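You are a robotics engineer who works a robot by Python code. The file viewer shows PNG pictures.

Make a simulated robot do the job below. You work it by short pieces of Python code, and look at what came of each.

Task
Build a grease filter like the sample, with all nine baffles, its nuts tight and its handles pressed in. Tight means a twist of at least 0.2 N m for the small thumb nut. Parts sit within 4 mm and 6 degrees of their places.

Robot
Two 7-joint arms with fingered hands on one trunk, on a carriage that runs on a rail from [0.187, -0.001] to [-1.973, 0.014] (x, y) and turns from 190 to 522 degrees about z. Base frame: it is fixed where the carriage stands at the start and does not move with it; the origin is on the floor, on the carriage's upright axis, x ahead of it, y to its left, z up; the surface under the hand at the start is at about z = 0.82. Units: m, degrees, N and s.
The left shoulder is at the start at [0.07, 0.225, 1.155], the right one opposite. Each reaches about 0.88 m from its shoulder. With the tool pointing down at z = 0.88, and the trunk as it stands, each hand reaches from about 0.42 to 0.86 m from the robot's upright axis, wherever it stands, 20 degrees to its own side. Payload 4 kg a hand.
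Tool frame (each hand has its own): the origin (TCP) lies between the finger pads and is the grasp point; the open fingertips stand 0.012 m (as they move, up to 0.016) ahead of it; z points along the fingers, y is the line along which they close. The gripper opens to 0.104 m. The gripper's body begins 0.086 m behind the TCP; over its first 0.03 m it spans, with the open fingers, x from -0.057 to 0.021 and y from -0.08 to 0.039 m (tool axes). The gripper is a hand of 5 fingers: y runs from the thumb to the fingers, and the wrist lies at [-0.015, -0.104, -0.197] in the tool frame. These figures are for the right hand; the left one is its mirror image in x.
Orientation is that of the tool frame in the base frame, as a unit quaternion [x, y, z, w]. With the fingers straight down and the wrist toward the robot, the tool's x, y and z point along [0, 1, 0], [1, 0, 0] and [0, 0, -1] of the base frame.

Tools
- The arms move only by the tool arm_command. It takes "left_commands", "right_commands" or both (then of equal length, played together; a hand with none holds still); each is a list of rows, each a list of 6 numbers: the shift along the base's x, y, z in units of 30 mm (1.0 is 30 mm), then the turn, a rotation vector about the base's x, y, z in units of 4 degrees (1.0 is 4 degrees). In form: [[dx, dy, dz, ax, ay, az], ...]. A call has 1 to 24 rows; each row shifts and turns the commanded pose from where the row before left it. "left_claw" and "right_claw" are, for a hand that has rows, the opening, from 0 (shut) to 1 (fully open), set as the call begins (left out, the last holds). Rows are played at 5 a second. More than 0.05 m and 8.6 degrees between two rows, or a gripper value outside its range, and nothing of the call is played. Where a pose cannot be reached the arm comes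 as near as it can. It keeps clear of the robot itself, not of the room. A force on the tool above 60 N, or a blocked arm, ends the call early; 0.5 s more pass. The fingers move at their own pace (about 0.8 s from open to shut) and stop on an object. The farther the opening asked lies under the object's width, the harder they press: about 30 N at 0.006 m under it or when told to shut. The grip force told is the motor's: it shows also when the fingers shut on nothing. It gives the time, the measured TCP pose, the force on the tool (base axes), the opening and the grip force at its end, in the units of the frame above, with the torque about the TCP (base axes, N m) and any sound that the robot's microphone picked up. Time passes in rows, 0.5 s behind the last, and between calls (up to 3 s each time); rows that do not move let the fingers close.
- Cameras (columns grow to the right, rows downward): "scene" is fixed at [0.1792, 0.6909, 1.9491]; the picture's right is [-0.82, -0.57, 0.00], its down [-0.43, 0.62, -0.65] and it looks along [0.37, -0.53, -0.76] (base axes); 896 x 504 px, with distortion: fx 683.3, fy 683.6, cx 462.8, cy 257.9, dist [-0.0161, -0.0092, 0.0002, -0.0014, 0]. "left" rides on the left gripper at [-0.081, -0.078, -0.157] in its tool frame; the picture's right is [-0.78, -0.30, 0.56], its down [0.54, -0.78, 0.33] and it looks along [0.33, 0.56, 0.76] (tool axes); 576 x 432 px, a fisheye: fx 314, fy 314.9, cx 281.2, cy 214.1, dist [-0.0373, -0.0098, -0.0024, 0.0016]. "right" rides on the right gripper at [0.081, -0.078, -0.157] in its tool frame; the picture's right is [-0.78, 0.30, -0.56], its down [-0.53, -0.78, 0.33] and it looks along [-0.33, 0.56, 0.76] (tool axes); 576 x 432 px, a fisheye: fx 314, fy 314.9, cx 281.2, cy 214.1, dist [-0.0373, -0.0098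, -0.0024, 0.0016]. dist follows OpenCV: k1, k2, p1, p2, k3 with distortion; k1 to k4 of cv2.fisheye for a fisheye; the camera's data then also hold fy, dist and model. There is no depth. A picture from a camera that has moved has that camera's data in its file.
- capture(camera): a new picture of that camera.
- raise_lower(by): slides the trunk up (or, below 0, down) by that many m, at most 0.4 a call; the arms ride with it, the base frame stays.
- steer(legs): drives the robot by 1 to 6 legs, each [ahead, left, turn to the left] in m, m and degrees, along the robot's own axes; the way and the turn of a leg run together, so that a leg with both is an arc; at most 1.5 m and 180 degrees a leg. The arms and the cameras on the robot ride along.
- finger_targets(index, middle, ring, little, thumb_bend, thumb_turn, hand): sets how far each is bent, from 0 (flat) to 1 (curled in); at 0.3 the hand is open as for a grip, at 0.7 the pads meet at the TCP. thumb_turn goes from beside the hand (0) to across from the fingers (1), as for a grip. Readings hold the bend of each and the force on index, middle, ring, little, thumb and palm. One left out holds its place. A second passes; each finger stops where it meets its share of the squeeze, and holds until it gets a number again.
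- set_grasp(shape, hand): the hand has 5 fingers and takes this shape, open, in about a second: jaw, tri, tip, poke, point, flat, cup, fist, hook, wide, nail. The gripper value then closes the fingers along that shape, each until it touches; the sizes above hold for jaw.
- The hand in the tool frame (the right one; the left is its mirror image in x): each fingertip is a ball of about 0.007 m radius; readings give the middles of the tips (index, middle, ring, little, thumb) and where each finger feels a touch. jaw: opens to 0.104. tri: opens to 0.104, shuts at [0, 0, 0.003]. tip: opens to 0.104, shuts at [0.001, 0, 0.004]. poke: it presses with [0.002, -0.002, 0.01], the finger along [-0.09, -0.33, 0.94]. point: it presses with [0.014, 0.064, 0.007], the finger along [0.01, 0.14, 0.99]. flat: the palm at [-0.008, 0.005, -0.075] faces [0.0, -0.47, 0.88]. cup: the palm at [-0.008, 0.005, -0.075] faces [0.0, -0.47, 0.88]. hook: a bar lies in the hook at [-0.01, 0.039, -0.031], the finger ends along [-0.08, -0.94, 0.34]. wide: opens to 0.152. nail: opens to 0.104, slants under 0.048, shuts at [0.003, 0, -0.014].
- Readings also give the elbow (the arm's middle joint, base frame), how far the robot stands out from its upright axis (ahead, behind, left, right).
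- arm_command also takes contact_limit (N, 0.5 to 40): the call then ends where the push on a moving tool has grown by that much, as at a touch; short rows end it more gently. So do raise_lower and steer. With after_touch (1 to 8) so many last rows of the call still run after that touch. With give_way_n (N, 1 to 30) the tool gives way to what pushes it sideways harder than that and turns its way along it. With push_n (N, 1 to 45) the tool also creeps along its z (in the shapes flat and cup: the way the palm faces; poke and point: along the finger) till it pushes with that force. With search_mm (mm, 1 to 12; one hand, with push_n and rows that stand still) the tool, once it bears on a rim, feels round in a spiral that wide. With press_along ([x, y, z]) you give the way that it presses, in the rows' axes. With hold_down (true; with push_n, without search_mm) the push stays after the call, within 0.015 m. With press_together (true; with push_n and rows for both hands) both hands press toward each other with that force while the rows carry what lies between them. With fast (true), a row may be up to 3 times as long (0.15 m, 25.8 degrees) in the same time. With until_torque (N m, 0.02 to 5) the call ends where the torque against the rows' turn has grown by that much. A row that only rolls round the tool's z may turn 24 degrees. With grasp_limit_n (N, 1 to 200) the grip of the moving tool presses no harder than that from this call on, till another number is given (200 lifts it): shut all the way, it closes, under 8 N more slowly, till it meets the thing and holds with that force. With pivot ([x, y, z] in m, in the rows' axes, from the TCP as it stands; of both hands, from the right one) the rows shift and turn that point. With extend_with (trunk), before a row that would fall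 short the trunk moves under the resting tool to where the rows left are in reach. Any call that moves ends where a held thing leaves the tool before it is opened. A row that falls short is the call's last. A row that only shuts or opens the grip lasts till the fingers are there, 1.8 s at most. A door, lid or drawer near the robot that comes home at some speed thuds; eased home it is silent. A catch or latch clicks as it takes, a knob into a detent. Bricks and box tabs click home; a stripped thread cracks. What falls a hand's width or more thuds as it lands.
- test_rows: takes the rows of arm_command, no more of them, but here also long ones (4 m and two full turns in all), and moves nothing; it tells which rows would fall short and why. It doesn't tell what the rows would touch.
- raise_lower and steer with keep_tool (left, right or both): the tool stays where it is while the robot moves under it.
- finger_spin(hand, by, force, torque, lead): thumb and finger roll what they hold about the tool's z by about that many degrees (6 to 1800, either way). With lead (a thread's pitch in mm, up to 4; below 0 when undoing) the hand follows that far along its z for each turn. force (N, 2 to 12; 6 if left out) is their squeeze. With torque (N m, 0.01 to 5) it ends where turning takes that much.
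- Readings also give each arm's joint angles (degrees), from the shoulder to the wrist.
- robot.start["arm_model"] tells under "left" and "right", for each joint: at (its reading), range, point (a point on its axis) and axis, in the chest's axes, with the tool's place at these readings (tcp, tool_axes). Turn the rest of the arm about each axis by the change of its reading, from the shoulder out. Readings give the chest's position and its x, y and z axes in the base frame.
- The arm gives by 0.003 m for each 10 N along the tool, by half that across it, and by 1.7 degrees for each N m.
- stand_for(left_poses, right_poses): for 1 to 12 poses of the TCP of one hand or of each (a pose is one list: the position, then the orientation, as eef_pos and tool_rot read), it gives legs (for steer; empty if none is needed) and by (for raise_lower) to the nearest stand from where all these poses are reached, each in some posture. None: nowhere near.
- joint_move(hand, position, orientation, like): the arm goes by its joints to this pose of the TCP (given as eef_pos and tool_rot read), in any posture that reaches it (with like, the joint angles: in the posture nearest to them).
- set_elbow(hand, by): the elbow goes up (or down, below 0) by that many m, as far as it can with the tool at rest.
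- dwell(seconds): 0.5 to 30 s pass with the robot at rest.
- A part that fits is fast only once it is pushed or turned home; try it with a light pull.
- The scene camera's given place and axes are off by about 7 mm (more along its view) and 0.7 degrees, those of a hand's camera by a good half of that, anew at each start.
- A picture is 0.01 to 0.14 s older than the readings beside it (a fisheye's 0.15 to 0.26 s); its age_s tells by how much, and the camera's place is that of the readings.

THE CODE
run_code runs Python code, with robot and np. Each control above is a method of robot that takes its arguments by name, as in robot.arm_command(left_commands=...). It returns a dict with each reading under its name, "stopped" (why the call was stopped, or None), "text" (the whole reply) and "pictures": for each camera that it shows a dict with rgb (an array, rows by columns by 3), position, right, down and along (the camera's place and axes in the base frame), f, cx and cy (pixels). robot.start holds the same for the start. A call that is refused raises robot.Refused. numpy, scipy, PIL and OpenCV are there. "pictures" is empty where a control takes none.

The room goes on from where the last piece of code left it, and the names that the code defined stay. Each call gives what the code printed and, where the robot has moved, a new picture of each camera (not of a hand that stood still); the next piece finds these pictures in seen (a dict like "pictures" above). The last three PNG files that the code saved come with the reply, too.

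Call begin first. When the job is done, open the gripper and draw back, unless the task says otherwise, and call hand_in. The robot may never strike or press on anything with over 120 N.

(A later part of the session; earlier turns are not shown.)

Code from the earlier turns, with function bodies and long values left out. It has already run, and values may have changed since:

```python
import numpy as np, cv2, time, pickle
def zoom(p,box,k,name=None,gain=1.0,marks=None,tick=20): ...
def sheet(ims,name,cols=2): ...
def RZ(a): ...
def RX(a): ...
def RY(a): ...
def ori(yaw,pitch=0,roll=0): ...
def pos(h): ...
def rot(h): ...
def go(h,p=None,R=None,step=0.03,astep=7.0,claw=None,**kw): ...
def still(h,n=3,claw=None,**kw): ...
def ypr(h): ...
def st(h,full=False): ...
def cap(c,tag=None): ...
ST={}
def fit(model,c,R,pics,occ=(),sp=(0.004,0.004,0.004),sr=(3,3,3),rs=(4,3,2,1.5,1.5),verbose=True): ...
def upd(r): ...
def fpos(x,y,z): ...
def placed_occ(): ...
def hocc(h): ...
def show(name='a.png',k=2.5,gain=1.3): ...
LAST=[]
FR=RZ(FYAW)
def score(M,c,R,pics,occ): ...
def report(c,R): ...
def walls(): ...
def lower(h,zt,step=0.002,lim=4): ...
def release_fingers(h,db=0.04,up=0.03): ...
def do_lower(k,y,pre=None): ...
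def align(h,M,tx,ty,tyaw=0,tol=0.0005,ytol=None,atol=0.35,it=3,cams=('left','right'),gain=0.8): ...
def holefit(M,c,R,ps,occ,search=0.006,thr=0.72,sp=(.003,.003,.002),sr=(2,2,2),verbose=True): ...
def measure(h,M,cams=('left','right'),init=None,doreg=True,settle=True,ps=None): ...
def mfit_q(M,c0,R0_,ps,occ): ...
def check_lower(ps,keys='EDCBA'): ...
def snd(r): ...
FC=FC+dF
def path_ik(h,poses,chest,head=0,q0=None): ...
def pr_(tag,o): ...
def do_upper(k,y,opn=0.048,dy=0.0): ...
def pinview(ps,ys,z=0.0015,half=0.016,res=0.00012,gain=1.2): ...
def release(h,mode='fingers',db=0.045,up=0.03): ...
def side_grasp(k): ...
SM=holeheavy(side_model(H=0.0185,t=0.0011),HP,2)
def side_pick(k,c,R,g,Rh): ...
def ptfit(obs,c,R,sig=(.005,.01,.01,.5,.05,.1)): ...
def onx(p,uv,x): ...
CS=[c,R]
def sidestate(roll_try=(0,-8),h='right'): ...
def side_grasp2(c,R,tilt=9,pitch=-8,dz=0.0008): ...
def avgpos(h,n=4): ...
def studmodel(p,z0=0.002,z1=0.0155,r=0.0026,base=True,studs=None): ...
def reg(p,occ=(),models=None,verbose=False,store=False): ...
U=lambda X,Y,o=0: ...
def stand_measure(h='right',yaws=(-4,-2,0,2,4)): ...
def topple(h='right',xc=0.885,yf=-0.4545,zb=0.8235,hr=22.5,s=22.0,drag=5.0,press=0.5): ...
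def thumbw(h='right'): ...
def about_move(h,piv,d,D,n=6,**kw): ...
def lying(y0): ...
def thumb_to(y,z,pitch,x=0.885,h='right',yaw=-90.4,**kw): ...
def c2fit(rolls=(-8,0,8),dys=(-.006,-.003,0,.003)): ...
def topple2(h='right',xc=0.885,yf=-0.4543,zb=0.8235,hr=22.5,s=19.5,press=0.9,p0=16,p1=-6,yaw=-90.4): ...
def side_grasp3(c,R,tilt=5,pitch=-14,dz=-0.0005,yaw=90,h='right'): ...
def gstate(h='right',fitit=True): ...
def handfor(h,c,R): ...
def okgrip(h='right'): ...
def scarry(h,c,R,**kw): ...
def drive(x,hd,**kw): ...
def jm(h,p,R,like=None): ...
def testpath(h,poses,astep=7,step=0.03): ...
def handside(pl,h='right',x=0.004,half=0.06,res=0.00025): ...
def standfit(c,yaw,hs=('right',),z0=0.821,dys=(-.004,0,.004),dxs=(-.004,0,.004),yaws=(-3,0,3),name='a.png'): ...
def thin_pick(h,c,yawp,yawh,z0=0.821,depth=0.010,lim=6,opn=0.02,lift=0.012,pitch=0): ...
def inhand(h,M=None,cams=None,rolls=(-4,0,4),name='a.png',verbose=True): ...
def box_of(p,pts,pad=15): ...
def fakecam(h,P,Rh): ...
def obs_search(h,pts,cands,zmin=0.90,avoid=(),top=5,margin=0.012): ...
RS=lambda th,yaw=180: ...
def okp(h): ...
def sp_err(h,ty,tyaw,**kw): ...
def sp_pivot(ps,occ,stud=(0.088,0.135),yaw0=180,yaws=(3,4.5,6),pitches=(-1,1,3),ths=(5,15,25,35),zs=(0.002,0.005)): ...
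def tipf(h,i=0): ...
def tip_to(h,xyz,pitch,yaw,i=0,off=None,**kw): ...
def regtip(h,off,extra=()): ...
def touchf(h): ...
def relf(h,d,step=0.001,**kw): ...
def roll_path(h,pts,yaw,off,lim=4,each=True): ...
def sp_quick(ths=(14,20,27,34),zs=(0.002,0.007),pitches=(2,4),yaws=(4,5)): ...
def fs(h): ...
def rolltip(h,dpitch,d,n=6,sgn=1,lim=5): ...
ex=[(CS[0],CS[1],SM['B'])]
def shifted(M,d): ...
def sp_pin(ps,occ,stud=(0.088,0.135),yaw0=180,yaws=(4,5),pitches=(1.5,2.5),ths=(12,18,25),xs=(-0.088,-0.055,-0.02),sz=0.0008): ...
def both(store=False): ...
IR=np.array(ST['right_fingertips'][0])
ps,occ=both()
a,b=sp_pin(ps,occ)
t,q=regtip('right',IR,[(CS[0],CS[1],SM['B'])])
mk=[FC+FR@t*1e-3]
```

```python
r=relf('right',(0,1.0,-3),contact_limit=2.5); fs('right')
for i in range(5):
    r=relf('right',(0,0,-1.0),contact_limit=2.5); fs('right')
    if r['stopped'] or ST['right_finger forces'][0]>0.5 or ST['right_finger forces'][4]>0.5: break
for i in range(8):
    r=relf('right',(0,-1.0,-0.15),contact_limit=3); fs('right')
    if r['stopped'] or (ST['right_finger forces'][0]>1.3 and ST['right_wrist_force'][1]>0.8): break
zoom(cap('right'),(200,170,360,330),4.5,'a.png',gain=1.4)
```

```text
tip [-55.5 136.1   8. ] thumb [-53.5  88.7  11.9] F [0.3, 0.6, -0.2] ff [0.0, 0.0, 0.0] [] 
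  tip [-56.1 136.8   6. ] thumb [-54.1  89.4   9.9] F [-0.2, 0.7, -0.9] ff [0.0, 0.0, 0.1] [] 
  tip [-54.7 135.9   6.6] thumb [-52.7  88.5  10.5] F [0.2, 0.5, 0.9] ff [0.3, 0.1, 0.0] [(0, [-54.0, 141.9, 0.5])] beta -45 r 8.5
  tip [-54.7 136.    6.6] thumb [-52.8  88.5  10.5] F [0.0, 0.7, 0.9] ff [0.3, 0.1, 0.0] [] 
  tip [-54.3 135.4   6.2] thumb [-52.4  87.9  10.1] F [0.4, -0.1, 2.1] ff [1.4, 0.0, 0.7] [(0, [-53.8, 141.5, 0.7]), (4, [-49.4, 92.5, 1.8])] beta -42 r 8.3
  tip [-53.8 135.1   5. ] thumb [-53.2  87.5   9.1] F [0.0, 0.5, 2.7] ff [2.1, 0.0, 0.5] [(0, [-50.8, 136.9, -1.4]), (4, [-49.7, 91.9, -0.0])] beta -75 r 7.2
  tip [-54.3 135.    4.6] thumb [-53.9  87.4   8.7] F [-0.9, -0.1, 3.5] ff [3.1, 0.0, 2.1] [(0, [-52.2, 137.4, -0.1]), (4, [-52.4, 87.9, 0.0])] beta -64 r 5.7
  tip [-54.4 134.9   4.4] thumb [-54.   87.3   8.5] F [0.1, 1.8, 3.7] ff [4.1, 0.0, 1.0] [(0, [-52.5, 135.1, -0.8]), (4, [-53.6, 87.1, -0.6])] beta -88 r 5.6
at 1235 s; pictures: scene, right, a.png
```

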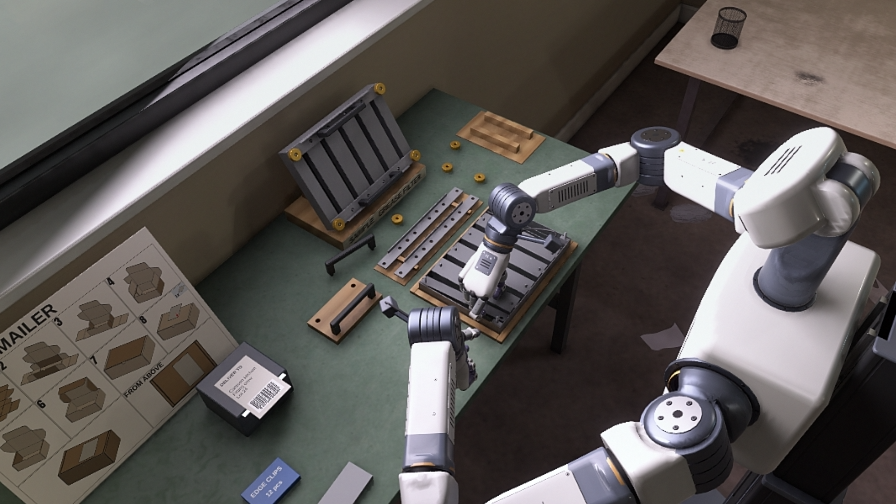

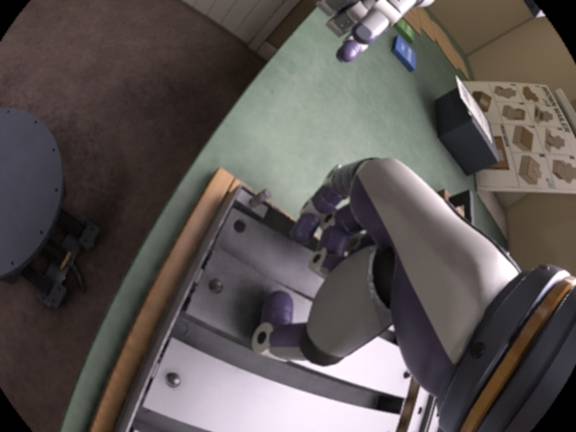

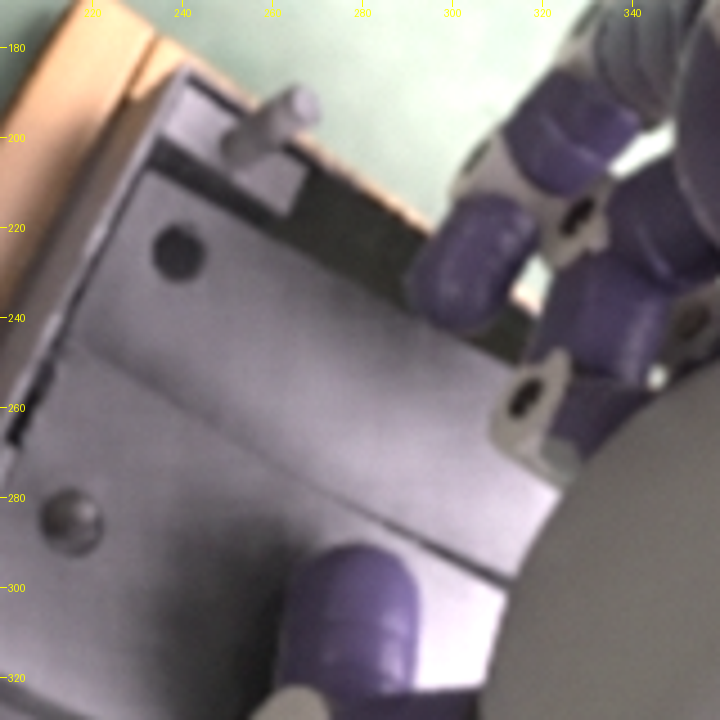

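```python
r=relf('right',(0,-0.5,1.2),contact_limit=4); fs('right')
for i in range(4):
    r=relf('right',(0,-1.0,0.15),contact_limit=4); fs('right')
    if r['stopped'] or ST['right_wrist_force'][1]>2.5: break
ps,occ=both(); a,b=sp_pin(ps,occ,ths=(5,10,16),pitches=(2,3))
zoom(ps[1],(200,170,360,330),4.5,'a.png',gain=1.4)
```

```text
tip [-54.6 134.8   4.7] thumb [-53.   87.5   7.7] F [0.9, 2.1, 3.8] ff [3.3, 0.0, 1.3] [(0, [-53.2, 132.5, -0.5]), (4, [-53.5, 86.9, 0.6])] beta -66 r 5.8
  tip [-54.8 133.5   4.9] thumb [-53.   84.4   9.2] F [0.6, 3.9, 2.4] ff [4.6, 0.0, 0.6] [(0, [-52.6, 128.5, 0.8]), (4, [-54.1, 83.4, 1.1])] beta -39 r 6.8
  reg left [-0.2  0.9 -0.4] n143
  reg right [-0.2 -0.1  0. ] n51
0.58  in frame (mm) x 0.1 y 127.2 z -0.3 yaw,pitch,roll [-174.95    2.14  -18.93]
0.58  in frame (mm) x 0.1 y 127.2 z -0.4 yaw,pitch,roll [-174.96    2.08  -18.81]
   [('hole', [-87.5, 119.5, -3.6]), ('edge', [-88.2, 126.1, -1.3]), ('bend', [-85.6, 100.6, -10.1])]
   [('hole', [-54.6, 122.4, -2.4]), ('edge', [-55.3, 129.0, -0.1]), ('bend', [-52.7, 103.6, -8.9])]
   [('hole', [-19.8, 125.5, -1.1]), ('edge', [-20.5, 132.0, 1.2]), ('bend', [-17.9, 106.6, -7.6])]
   [('hole', [87.7, 135.0, 3.0]), ('edge', [87.0, 141.5, 5.2]), ('bend', [89.6, 116.1, -3.5])]
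at 1236 s; pictures: scene, a.png
```

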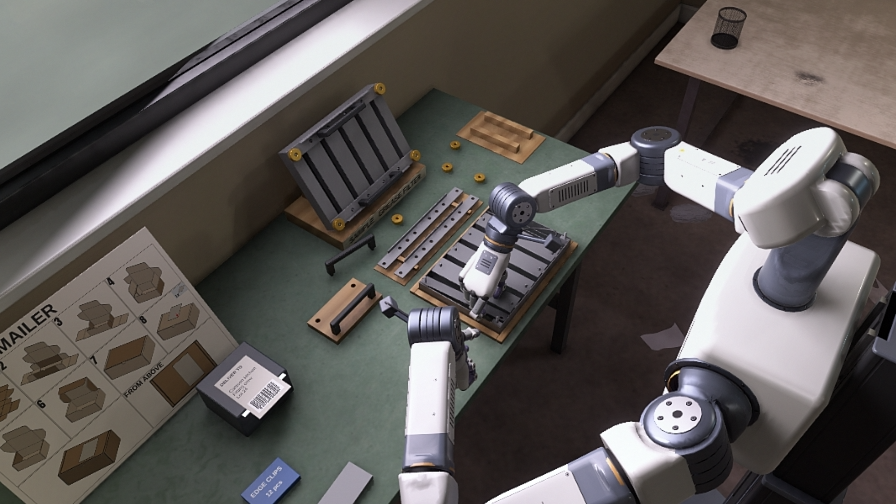

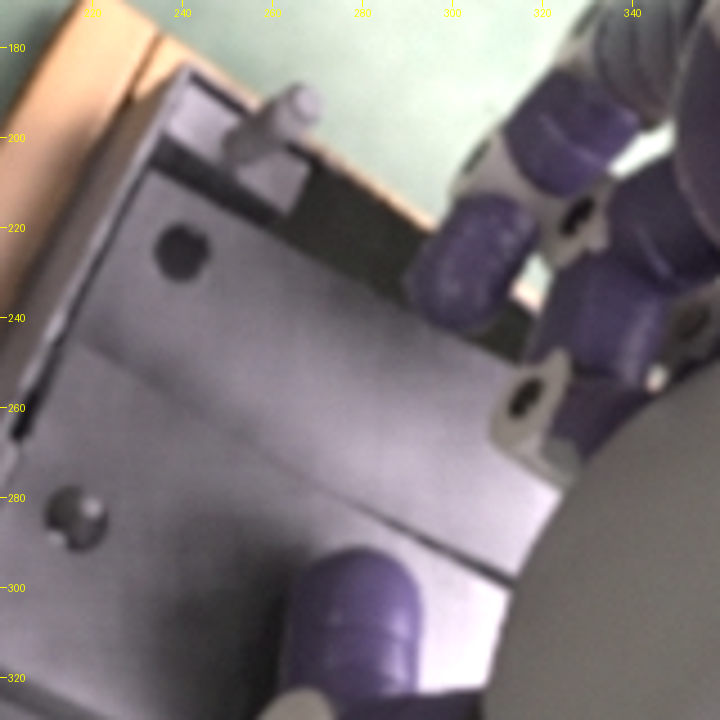

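```python
for i in range(8):
    fy=ST['right_wrist_force'][1]
    r=relf('right',(0,float(np.clip((fy-2.2)*0.35,-1.0,0.6))-0.5,1.2),step=0.002,contact_limit=5); fs('right')
    if r['stopped'] or ST['right_finger forces'][0]<0.2: break
ps,occ=both(); a,b=sp_pin(ps,occ,ths=(14,22),pitches=(2,0,-2))
zoom(ps[1],(200,170,360,330),4.5,'a.png',gain=1.4)
```

```text
tip [-54.6 132.3   7.3] thumb [-52.5  83.9   9. ] F [1.4, 2.4, 0.8] ff [4.2, 0.0, 0.1] [(0, [-51.4, 128.2, 1.3])] beta -55 r 7.9
  tip [-53.5 132.5   8.2] thumb [-52.9  83.9  10.8] F [0.5, 3.2, 0.1] ff [4.1, 0.0, 0.0] [(0, [-50.6, 126.8, 2.7])] beta -44 r 8.4
  tip [-53.6 132.1   8.7] thumb [-53.   83.5  11.3] F [-0.3, 2.9, -0.2] ff [4.7, 0.0, 0.1] [(0, [-50.0, 126.8, 2.4])] beta -50 r 8.9
  tip [-54.3 133.7   7.8] thumb [-53.7  85.1  10.4] F [1.2, 4.4, -0.6] ff [5.3, 0.0, 0.0] [(0, [-51.7, 127.9, 0.6])] beta -51 r 9.6
  tip [-53.7 131.7   8.4] thumb [-53.4  83.4  13. ] F [-1.3, 2.8, -3.2] ff [6.9, 0.0, 0.0] [(0, [-48.8, 127.4, 3.2])] beta -51 r 8.4
  tip [-53.7 131.6   8.4] thumb [-53.4  83.3  13. ] F [-0.5, 4.6, -2.2] ff [7.2, 0.0, 0.0] [(0, [-49.2, 127.4, 3.4])] beta -50 r 8.0
  tip [-53.7 133.3  10.3] thumb [-54.2  83.2  14.2] F [0.8, 4.4, -2.6] ff [7.9, 0.0, 0.1] [(0, [-49.7, 127.6, 4.2])] beta -47 r 9.3
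  tip [-52.4 134.7  11.7] thumb [-53.2  85.9  16.6] F [0.6, 4.7, -1.5] ff [8.5, 0.0, 0.1] [(0, [-49.6, 130.4, 7.4])] beta -45 r 6.8
  reg left [-0.2  0.2 -0.5] n142
  reg right [-1.7  0.9  0.4] n51
0.66  in frame (mm) x 0.2 y 126.9 z 3.1 yaw,pitch,roll [-174.72   -0.26  -27.41]
0.65  in frame (mm) x 0.2 y 126.9 z 3.0 yaw,pitch,roll [-174.73   -0.35  -27.2 ]
   [('hole', [-87.4, 118.8, 3.5]), ('edge', [-88.0, 125.0, 6.7]), ('bend', [-85.8, 101.1, -5.7])]
   [('hole', [-54.6, 121.9, 3.4]), ('edge', [-55.1, 128.1, 6.6]), ('bend', [-53.0, 104.2, -5.8])]
   [('hole', [-19.7, 125.1, 3.2]), ('edge', [-20.3, 131.3, 6.4]), ('bend', [-18.1, 107.4, -6.0])]
   [('hole', [87.8, 135.0, 2.7]), ('edge', [87.3, 141.2, 5.9]), ('bend', [89.4, 117.3, -6.5])]
at 1241 s; pictures: scene, right, a.png
```

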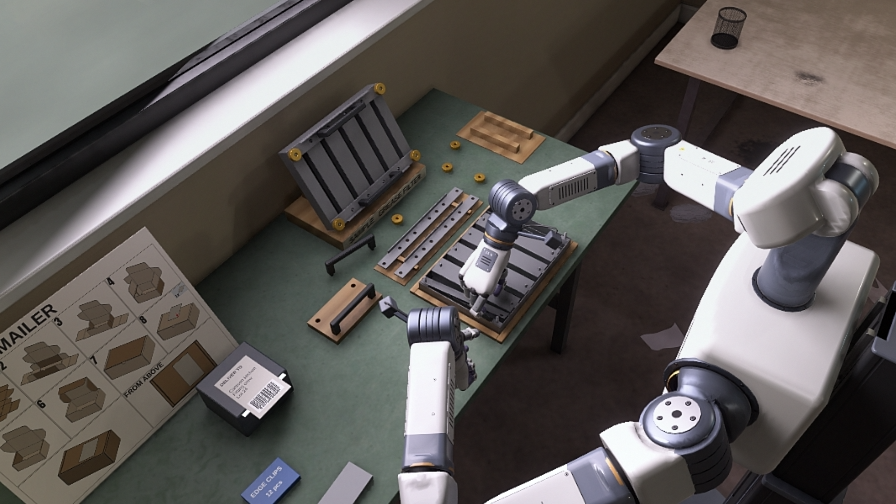

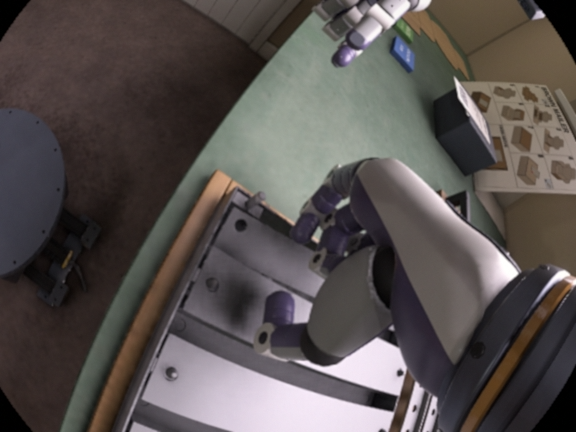

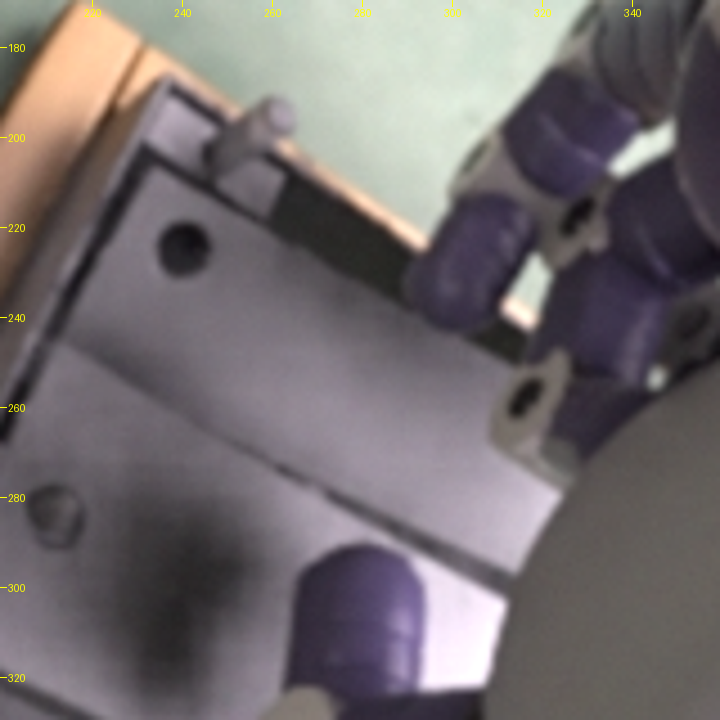

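```python
def mf(h,s=0.6):
    upd(robot.dwell(seconds=s)); return np.array(ST[h+'_mean force'])
for i in range(6):
    r=relf('right',(0,0.6,0.0),step=0.002); f=mf('right'); print(f); fs('right')
    if ST['right_finger forces'][0]<3.0 or f[1]<1.5: break
ps,occ=both(); a,b=sp_pin(ps,occ,ths=(22,27),pitches=(0,-1))
zoom(ps[1],(190,170,360,340),4.5,'a.png',gain=1.4)
```

```text
[ 0.58  5.41 -2.83]
  tip [-53.5 134.9  12.8] thumb [-53.2  86.2  16.8] F [0.9, 5.9, -2.6] ff [8.9, 0.1, 0.1] [(0, [-50.3, 129.2, 7.4])] beta -44 r 8.4
[ 0.84  5.08 -2.54]
  tip [-52.4 134.5  12.5] thumb [-52.2  85.8  16.5] F [0.8, 5.2, -2.1] ff [8.1, 0.0, 0.0] [(0, [-49.2, 129.5, 7.3])] beta -46 r 7.9
[ 1.69  4.65 -2.37]
  tip [-53.5 133.7  13.6] thumb [-53.1  87.   16.7] F [2.3, 5.2, -3.0] ff [7.4, 0.0, 0.0] [(0, [-51.6, 128.0, 8.6])] beta -41 r 7.8
[ 1.44  3.25 -1.9 ]
  tip [-53.7 133.9  13.8] thumb [-53.3  87.2  16.8] F [1.4, 2.4, -1.3] ff [5.3, 0.0, 0.1] [(0, [-51.0, 128.2, 8.3])] beta -44 r 8.4
[ 0.08  1.59 -1.1 ]
  tip [-52.7 133.   14.5] thumb [-52.1  86.3  17.4] F [0.2, 0.9, -1.3] ff [2.6, 0.0, 0.1] [(0, [-49.9, 127.6, 8.3])] beta -49 r 8.6
  reg left [-1.3 -0.5 -0.4] n145
  reg right [-2.2 -0.5  0.2] n51
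0.63  in frame (mm) x 0.6 y 127.5 z 4.1 yaw,pitch,roll [-175.1    -0.38  -27.99]
0.62  in frame (mm) x 0.5 y 127.4 z 4.2 yaw,pitch,roll [-175.04   -0.49  -27.8 ]
   [('hole', [-87.1, 119.9, 4.7]), ('edge', [-87.6, 126.1, 7.9]), ('bend', [-85.6, 102.3, -4.7])]
   [('hole', [-54.2, 122.8, 4.4]), ('edge', [-54.7, 128.9, 7.7]), ('bend', [-52.8, 105.2, -5.0])]
   [('hole', [-19.3, 125.7, 4.2]), ('edge', [-19.8, 131.9, 7.5]), ('bend', [-17.9, 108.1, -5.2])]
   [('hole', [88.3, 135.0, 3.5]), ('edge', [87.8, 141.1, 6.8]), ('bend', [89.7, 117.4, -5.9])]
at 1247 s; pictures: scene, a.png
```

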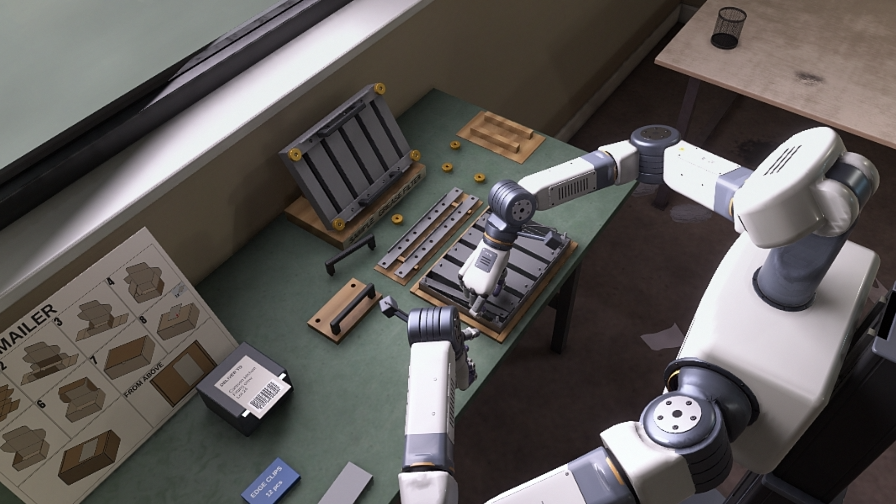

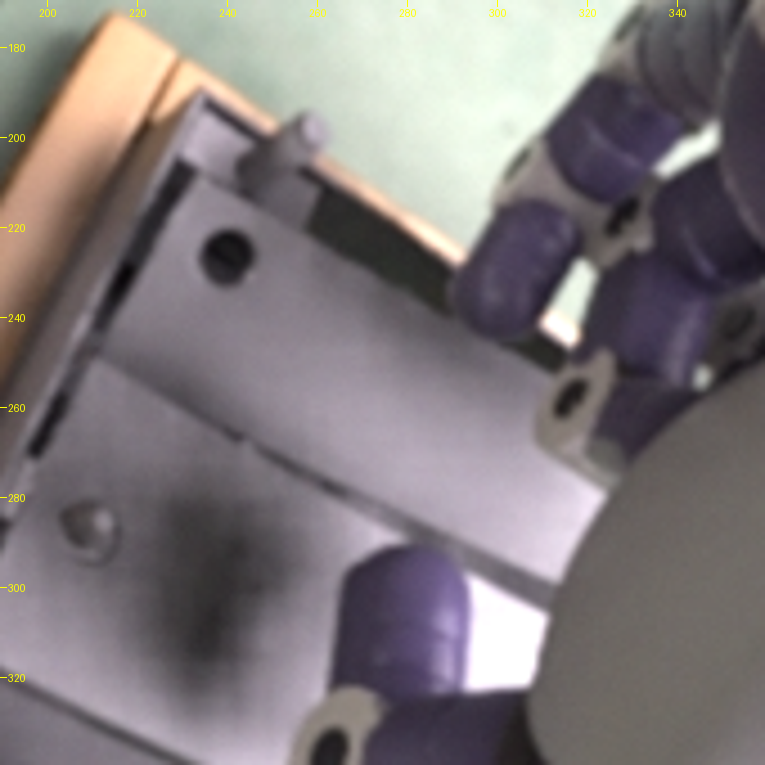

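```python
NT=rot('right').T@(fpos(-0.052,0.1287,0.0078)-pos('right')); print(np.round(NT*1e3,1))
for i in range(8):
    ff=ST['right_finger forces'][0]; dy=float(np.clip((ff-2.2)*0.22,-0.6,0.5))
    piv=rot('right')@NT+pos('right')
    r=about_move('right',piv,FR@np.array([0,dy,1.25])*1e-3,FR@RX(2.6)@FR.T,n=2,contact_limit=4); fs('right')
    if r['stopped'] or ST['right_finger forces'][0]<0.15 or ST['right_finger forces'][4]>0.5: break
print(ypr('right'))
ps,occ=both(); a,b=sp_pin(ps,occ,ths=(22,27),pitches=(-2,-3.5,-5))
zoom(ps[1],(190,170,360,340),4.5,'a.png',gain=1.4)
```

```text
[ 1.  19.  -7.7]
  tip [-53.2 133.4  14.7] thumb [-51.5  85.9  16.6] F [-0.6, 0.3, -0.6] ff [0.9, 0.0, 0.0] [(0, [-48.1, 128.5, 9.1])] beta -48 r 9.0
  tip [-53.2 132.8  15.8] thumb [-51.5  85.3  15.4] F [-0.4, 1.0, -0.5] ff [1.5, 0.0, 0.0] [(0, [-48.3, 128.7, 10.4])] beta -52 r 8.3
  tip [-54.2 133.9  18.1] thumb [-52.6  86.4  15.9] F [-0.5, 0.6, -0.6] ff [1.0, 0.0, 0.0] [(0, [-50.8, 129.6, 13.0])] beta -49 r 7.5
  tip [-54.9 132.4  19.5] thumb [-53.9  86.   14.5] F [0.1, -0.4, 0.4] ff [0.1, 0.0, 0.0] [] 
[89.8  7.5 -0.3]
  reg left [-0.8  0.9 -0.2] n146
  reg right [-1.8  0.7  0.1] n42
0.31  in frame (mm) x 1.6 y 129.7 z 6.9 yaw,pitch,roll [-176.38   -3.35  -24.6 ]
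0.31  in frame (mm) x 0.9 y 128.5 z 4.4 yaw,pitch,roll [-175.62   -1.71  -25.29]
   [('hole', [-86.1, 124.1, 12.0]), ('edge', [-86.3, 130.5, 14.9]), ('bend', [-85.5, 105.9, 3.7])]
   [('hole', [-53.2, 126.2, 10.1]), ('edge', [-53.5, 132.6, 13.0]), ('bend', [-52.6, 108.0, 1.8])]
   [('hole', [-18.4, 128.4, 8.0]), ('edge', [-18.6, 134.8, 10.9]), ('bend', [-17.7, 110.2, -0.3])]
   [('hole', [89.2, 135.2, 1.7]), ('edge', [89.0, 141.6, 4.6]), ('bend', [89.9, 117.0, -6.6])]
at 1250 s; pictures: scene, right, a.png
```

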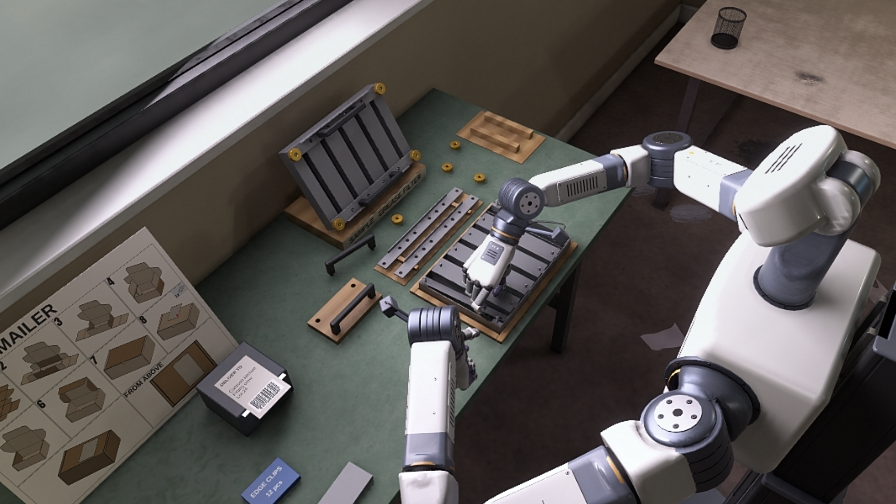

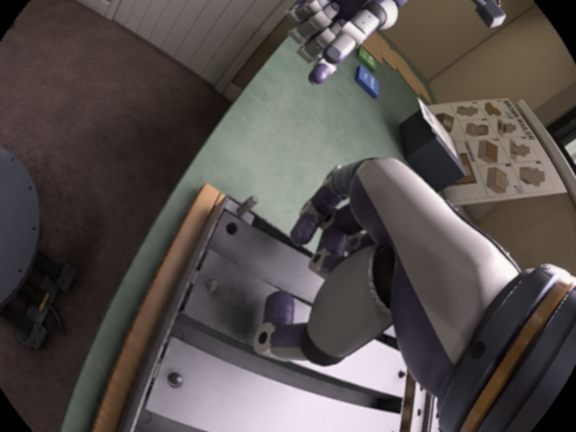

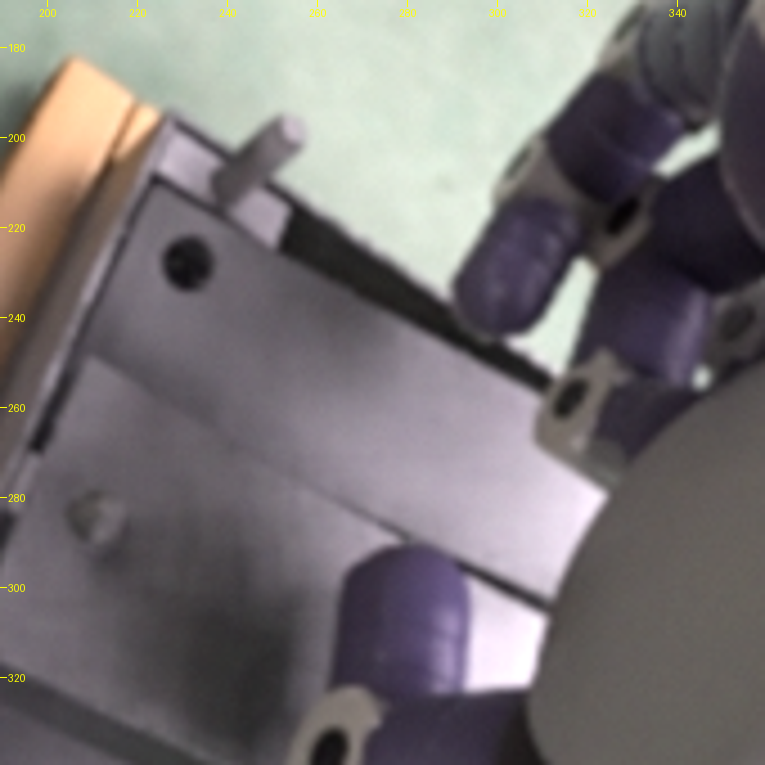

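```python
IR=np.array(ST['right_fingertips'][0]); print(IR)
tip_to('right',(-55,138,14),-3,90,off=IR,step=0.003,astep=3)
ps,occ=both(); a,b=sp_pin(ps,occ,ths=(12,18,25),pitches=(1.5,2.5))
r=tip_to('right',(-55,137,7.5),-3,90,off=IR,step=0.002,contact_limit=2.5); fs('right')
for i in range(4):
    if ST['right_finger forces'][0]>0.3 or ST['right_finger forces'][4]>0.5: break
    r=relf('right',(0,0,-0.8),contact_limit=2.5); fs('right')
print(mf('right'))
for i in range(8):
    r=relf('right',(0,-1.0,0.0),contact_limit=4); fs('right')
    if r['stopped'] or (ST['right_finger forces'][0]>2.5 and ST['right_wrist_force'][1]>1.8): break
```

```text
[ 0.0021  0.0228 -0.0139]
  reg left [-1.6 -0.8 -0.5] n151
  reg right [-1.4 -0.9  0.1] n26
0.56  in frame (mm) x 1.0 y 129.4 z -1.9 yaw,pitch,roll [-176.2     1.89  -21.26]
0.55  in frame (mm) x 0.3 y 128.6 z 0.4 yaw,pitch,roll [-175.82    1.51  -26.84]
   [('hole', [-86.8, 123.6, -4.8]), ('edge', [-87.3, 130.1, -2.3]), ('bend', [-85.3, 105.0, -12.1])]
   [('hole', [-53.8, 125.7, -3.7]), ('edge', [-54.4, 132.2, -1.2]), ('bend', [-52.4, 107.2, -11.0])]
   [('hole', [-18.9, 128.1, -2.6]), ('edge', [-19.5, 134.6, -0.0]), ('bend', [-17.5, 109.5, -9.8])]
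   [('hole', [88.8, 135.2, 1.0]), ('edge', [88.2, 141.7, 3.5]), ('bend', [90.2, 116.6, -6.3])]
  tip [-56.4 139.3   8.7] thumb [-55.3  91.3  11.8] F [-0.6, 0.2, -0.4] ff [0.0, 0.1, 0.0] [] 
  tip [-56.4 139.4   8.3] thumb [-55.3  91.4  11.4] F [0.5, -0.7, 0.6] ff [0.1, 0.0, 0.0] [] 
  tip [-56.1 139.8   6. ] thumb [-55.   91.8   9.1] F [0.0, -0.6, 1.0] ff [0.2, 0.1, 0.0] [] 
  tip [-56.  139.9   5.6] thumb [-55.   91.9   8.7] F [-0.2, 0.3, 0.9] ff [1.5, 0.0, 0.0] [(0, [-58.4, 142.1, -1.8])] beta -73 r 8.1
[0.55 0.45 1.82]
  tip [-56.7 139.1   6.7] thumb [-55.8  91.1   9.8] F [0.5, 0.1, 3.3] ff [2.4, 0.0, 0.0] [(0, [-59.7, 142.8, -0.8])] beta -64 r 8.9
  tip [-56.8 139.    6.8] thumb [-55.9  91.    9.8] F [0.7, 1.6, 2.1] ff [2.6, 0.0, 0.0] [(0, [-59.9, 142.4, -1.5])] beta -68 r 9.5
  tip [-57.1 136.    4.4] thumb [-55.6  88.4   9.2] F [-0.2, 0.8, 0.0] ff [0.8, 0.0, 0.0] [(0, [-55.5, 129.4, 1.8])] beta -21 r 7.2
  tip [-55.  135.7   5. ] thumb [-53.9  88.3   8.7] F [-0.6, 0.2, 0.6] ff [0.5, 0.0, 0.0] [(0, [-53.6, 130.4, 2.5])] beta -25 r 6.0
  tip [-55.8 135.1   7.9] thumb [-54.7  87.7  11.6] F [-0.6, 2.4, 0.8] ff [1.5, 0.0, 0.0] [(0, [-54.8, 129.6, 4.4])] beta -32 r 6.6
  tip [-55.4 136.    7.2] thumb [-54.8  87.8  12.1] F [-0.7, 3.0, 2.8] ff [3.3, 0.1, 0.0] [(0, [-55.2, 130.0, 4.2])] beta -27 r 6.7
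at 1258 s; pictures: scene, right
```

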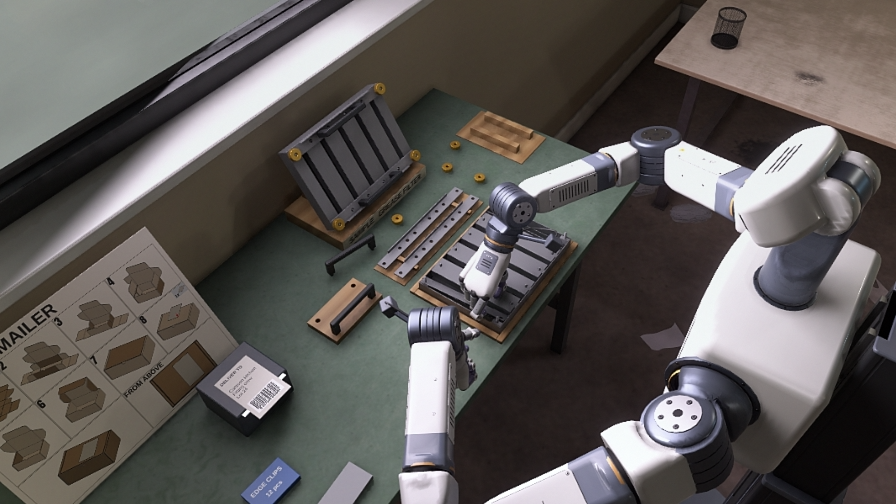

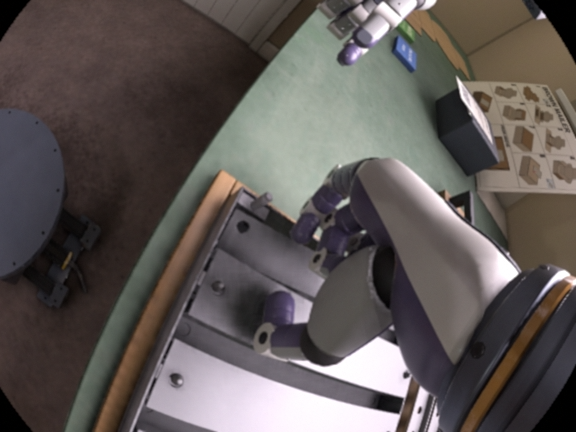

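```python
def lift_push(n,dz,dp,push=3.5):
    piv=rot('right')@IR+pos('right')
    r=about_move('right',piv,FR@np.array([0,0,dz])*1e-3,FR@RX(dp)@FR.T,n=n,push_n=push,press_along=[float(v) for v in FR@np.array([0,-1.,0])]); fs('right'); print(ypr('right')); return r
r=lift_push(10,8,11)
ps,occ=both(); a,b=sp_pin(ps,occ,ths=(22,27),pitches=(1,-0.5,-2))
zoom(ps[1],(190,170,360,340),4.5,'a.png',gain=1.4)
```

```text
tip [-54.4 134.1  14.6] thumb [-53.6  85.7   9.3] F [0.6, 1.8, -0.8] ff [5.0, 0.0, 0.4] [(0, [-51.4, 129.8, 8.9]), (4, [-49.6, 85.3, 2.3])] beta -53 r 7.7
[89.9  7.3  0. ]
  reg left [-1.  -0.3 -0.7] n155
  reg right [-0.5 -0.3  0. ] n51
0.60  in frame (mm) x 0.5 y 127.1 z 3.0 yaw,pitch,roll [-1.7482e+02 -4.0000e-02 -2.7280e+01]
0.59  in frame (mm) x 0.4 y 127.1 z 3.0 yaw,pitch,roll [-1.7481e+02 -5.0000e-02 -2.7280e+01]
   [('hole', [-87.2, 119.2, 3.1]), ('edge', [-87.7, 125.4, 6.3]), ('bend', [-85.6, 101.5, -6.1])]
   [('hole', [-54.3, 122.2, 3.1]), ('edge', [-54.9, 128.4, 6.3]), ('bend', [-52.7, 104.5, -6.1])]
   [('hole', [-19.5, 125.3, 3.0]), ('edge', [-20.0, 131.5, 6.2]), ('bend', [-17.9, 107.6, -6.1])]
   [('hole', [88.1, 135.1, 3.0]), ('edge', [87.5, 141.3, 6.2]), ('bend', [89.7, 117.4, -6.2])]
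at 1261 s; pictures: scene, right, a.png
```

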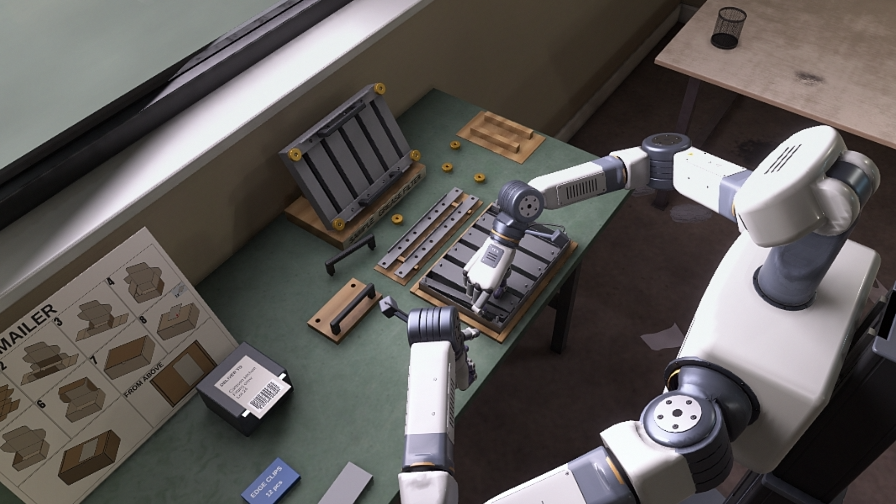

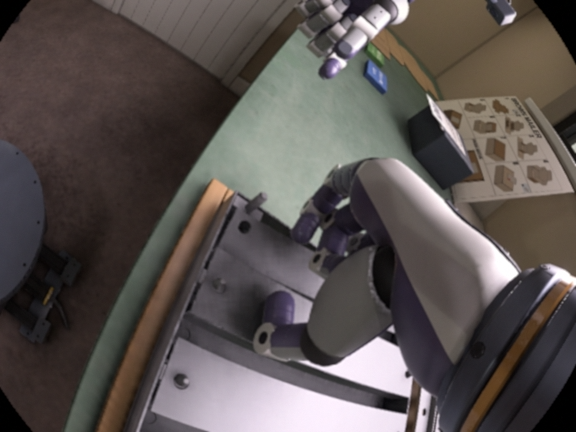

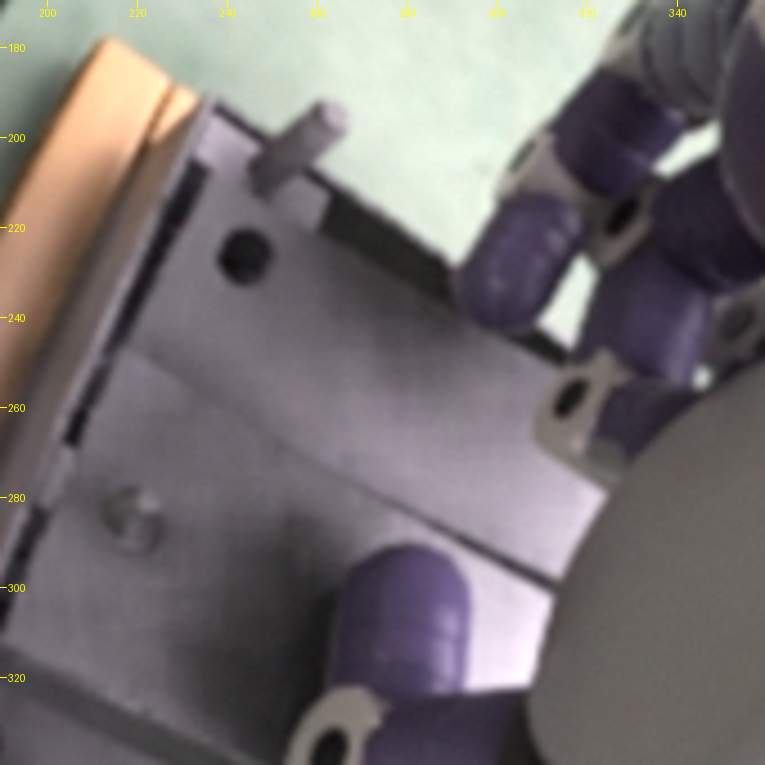

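```python
r=lift_push(11,9.5,11.8,push=3)
ps,occ=both(); a,b=sp_pin(ps,occ,ths=(22,27),pitches=(-2,-3.5,-5))
zoom(ps[1],(190,170,360,340),4.5,'a.png',gain=1.4)
```

```text
tip [-56.  128.6  25.4] thumb [-55.6  83.2   9.4] F [0.6, 0.5, 3.6] ff [3.1, 0.0, 3.7] [(0, [-54.0, 124.0, 19.7]), (4, [-54.2, 62.5, -0.4])] beta -50 r 7.6
[89.6 19.5 -0.3]
  reg left [-1.   0.6 -0.2] n144
  reg right [ 1.   0.2 -0.1] n42
0.51  in frame (mm) x 0.3 y 126.6 z 9.9 yaw,pitch,roll [-174.44   -4.59  -22.9 ]
0.50  in frame (mm) x -0.3 y 125.6 z 10.9 yaw,pitch,roll [-173.9    -4.97  -25.42]
   [('hole', [-87.0, 118.1, 17.0]), ('edge', [-87.4, 124.5, 19.7]), ('bend', [-85.8, 99.7, 9.2])]
   [('hole', [-54.2, 121.3, 14.3]), ('edge', [-54.6, 127.7, 17.1]), ('bend', [-53.1, 102.9, 6.6])]
   [('hole', [-19.5, 124.6, 11.5]), ('edge', [-19.9, 131.1, 14.2]), ('bend', [-18.3, 106.2, 3.8])]
   [('hole', [87.6, 135.1, 2.9]), ('edge', [87.2, 141.5, 5.6]), ('bend', [88.8, 116.7, -4.9])]
at 1263 s; pictures: scene, right, a.png
```

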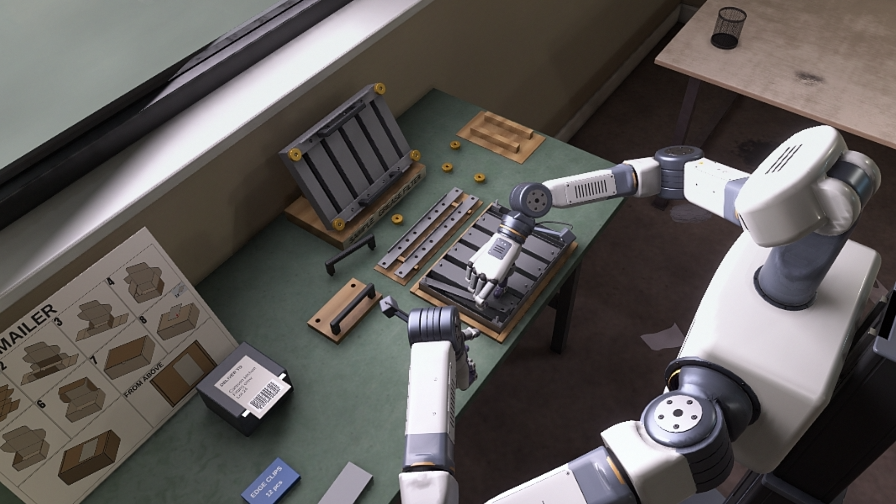

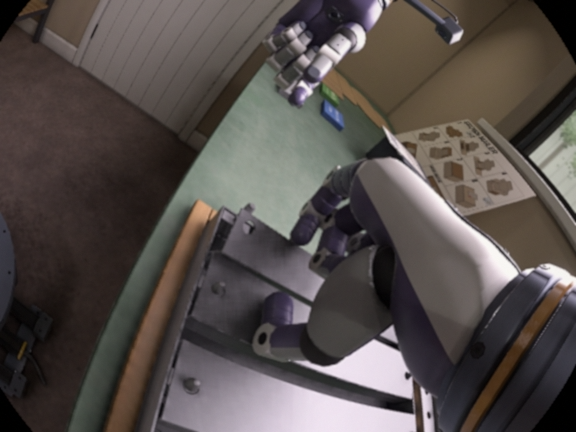

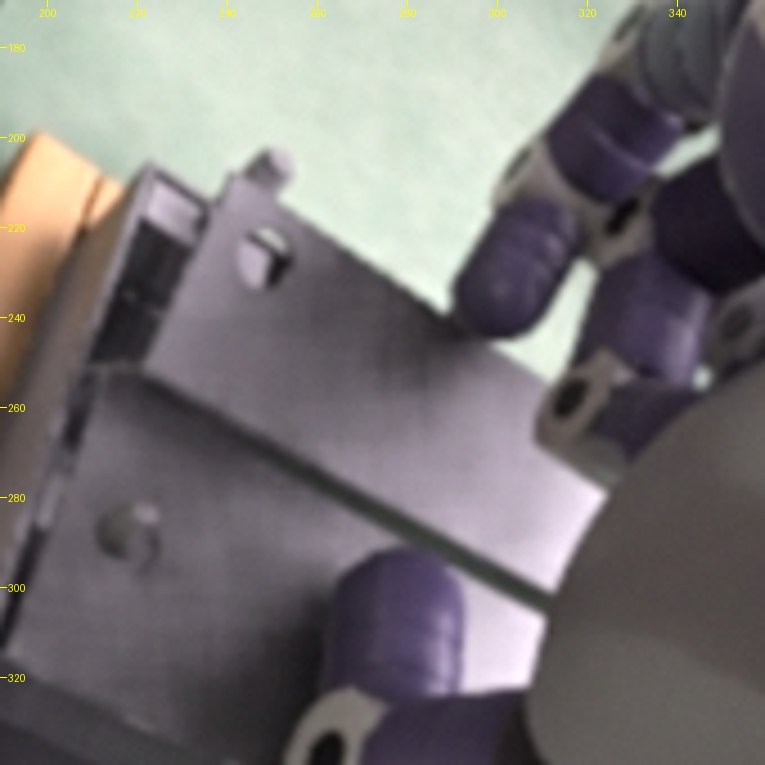

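```python
r=lift_push(4,2.5,0.5,push=2.5)
r=still('right',8,claw=0.018/0.104,grasp_limit_n=4); fs('right'); st('right')
ps,occ=both(); a,b=sp_pin(ps,occ,ths=(22,27),pitches=(-5,-6.5),yaws=(5,6.5))
zoom(ps[1],(190,170,360,340),4.5,'a.png',gain=1.4)
```

```text
tip [-55.8 128.8  26.8] thumb [-54.2  83.7  10.4] F [0.0, 0.8, -0.3] ff [0.1, 0.1, 0.4] [(4, [-51.9, 62.6, -1.3])] 
[89.7 20.2 -0.2]
  tip [-55.9 122.7  24.6] thumb [-55.5  91.5  13.3] F [0.8, -0.1, 0.1] ff [0.1, 0.0, 0.0] [] 
right pos [ 0.6033 -0.0033  0.8557] ypr [89.7 20.3 -0.3] F [0.8, -0.1, 0.1] T [0.02, -0.02, 0.02] w 0.0184 gf 0.0 ff [0.1, 0.0, 0.1, 0.0, 0.0, 0.0]
  reg left [-0.7  0.6 -0.3] n152
  reg right none
0.25  in frame (mm) x 0.9 y 127.3 z 10.3 yaw,pitch,roll [-174.84   -5.68  -26.05]
0.24  in frame (mm) x 1.2 y 125.5 z 9.1 yaw,pitch,roll [-173.66   -4.48  -22.3 ]
   [('hole', [-86.3, 119.5, 19.0]), ('edge', [-86.6, 125.8, 22.1]), ('bend', [-85.6, 101.5, 10.3])]
   [('hole', [-53.6, 122.4, 15.7]), ('edge', [-53.9, 128.7, 18.8]), ('bend', [-52.9, 104.4, 7.0])]
   [('hole', [-18.9, 125.5, 12.3]), ('edge', [-19.2, 131.8, 15.3]), ('bend', [-18.2, 107.6, 3.5])]
   [('hole', [88.1, 135.2, 1.6]), ('edge', [87.8, 141.5, 4.6]), ('bend', [88.8, 117.2, -7.2])]
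at 1267 s; pictures: scene, right, a.png
```

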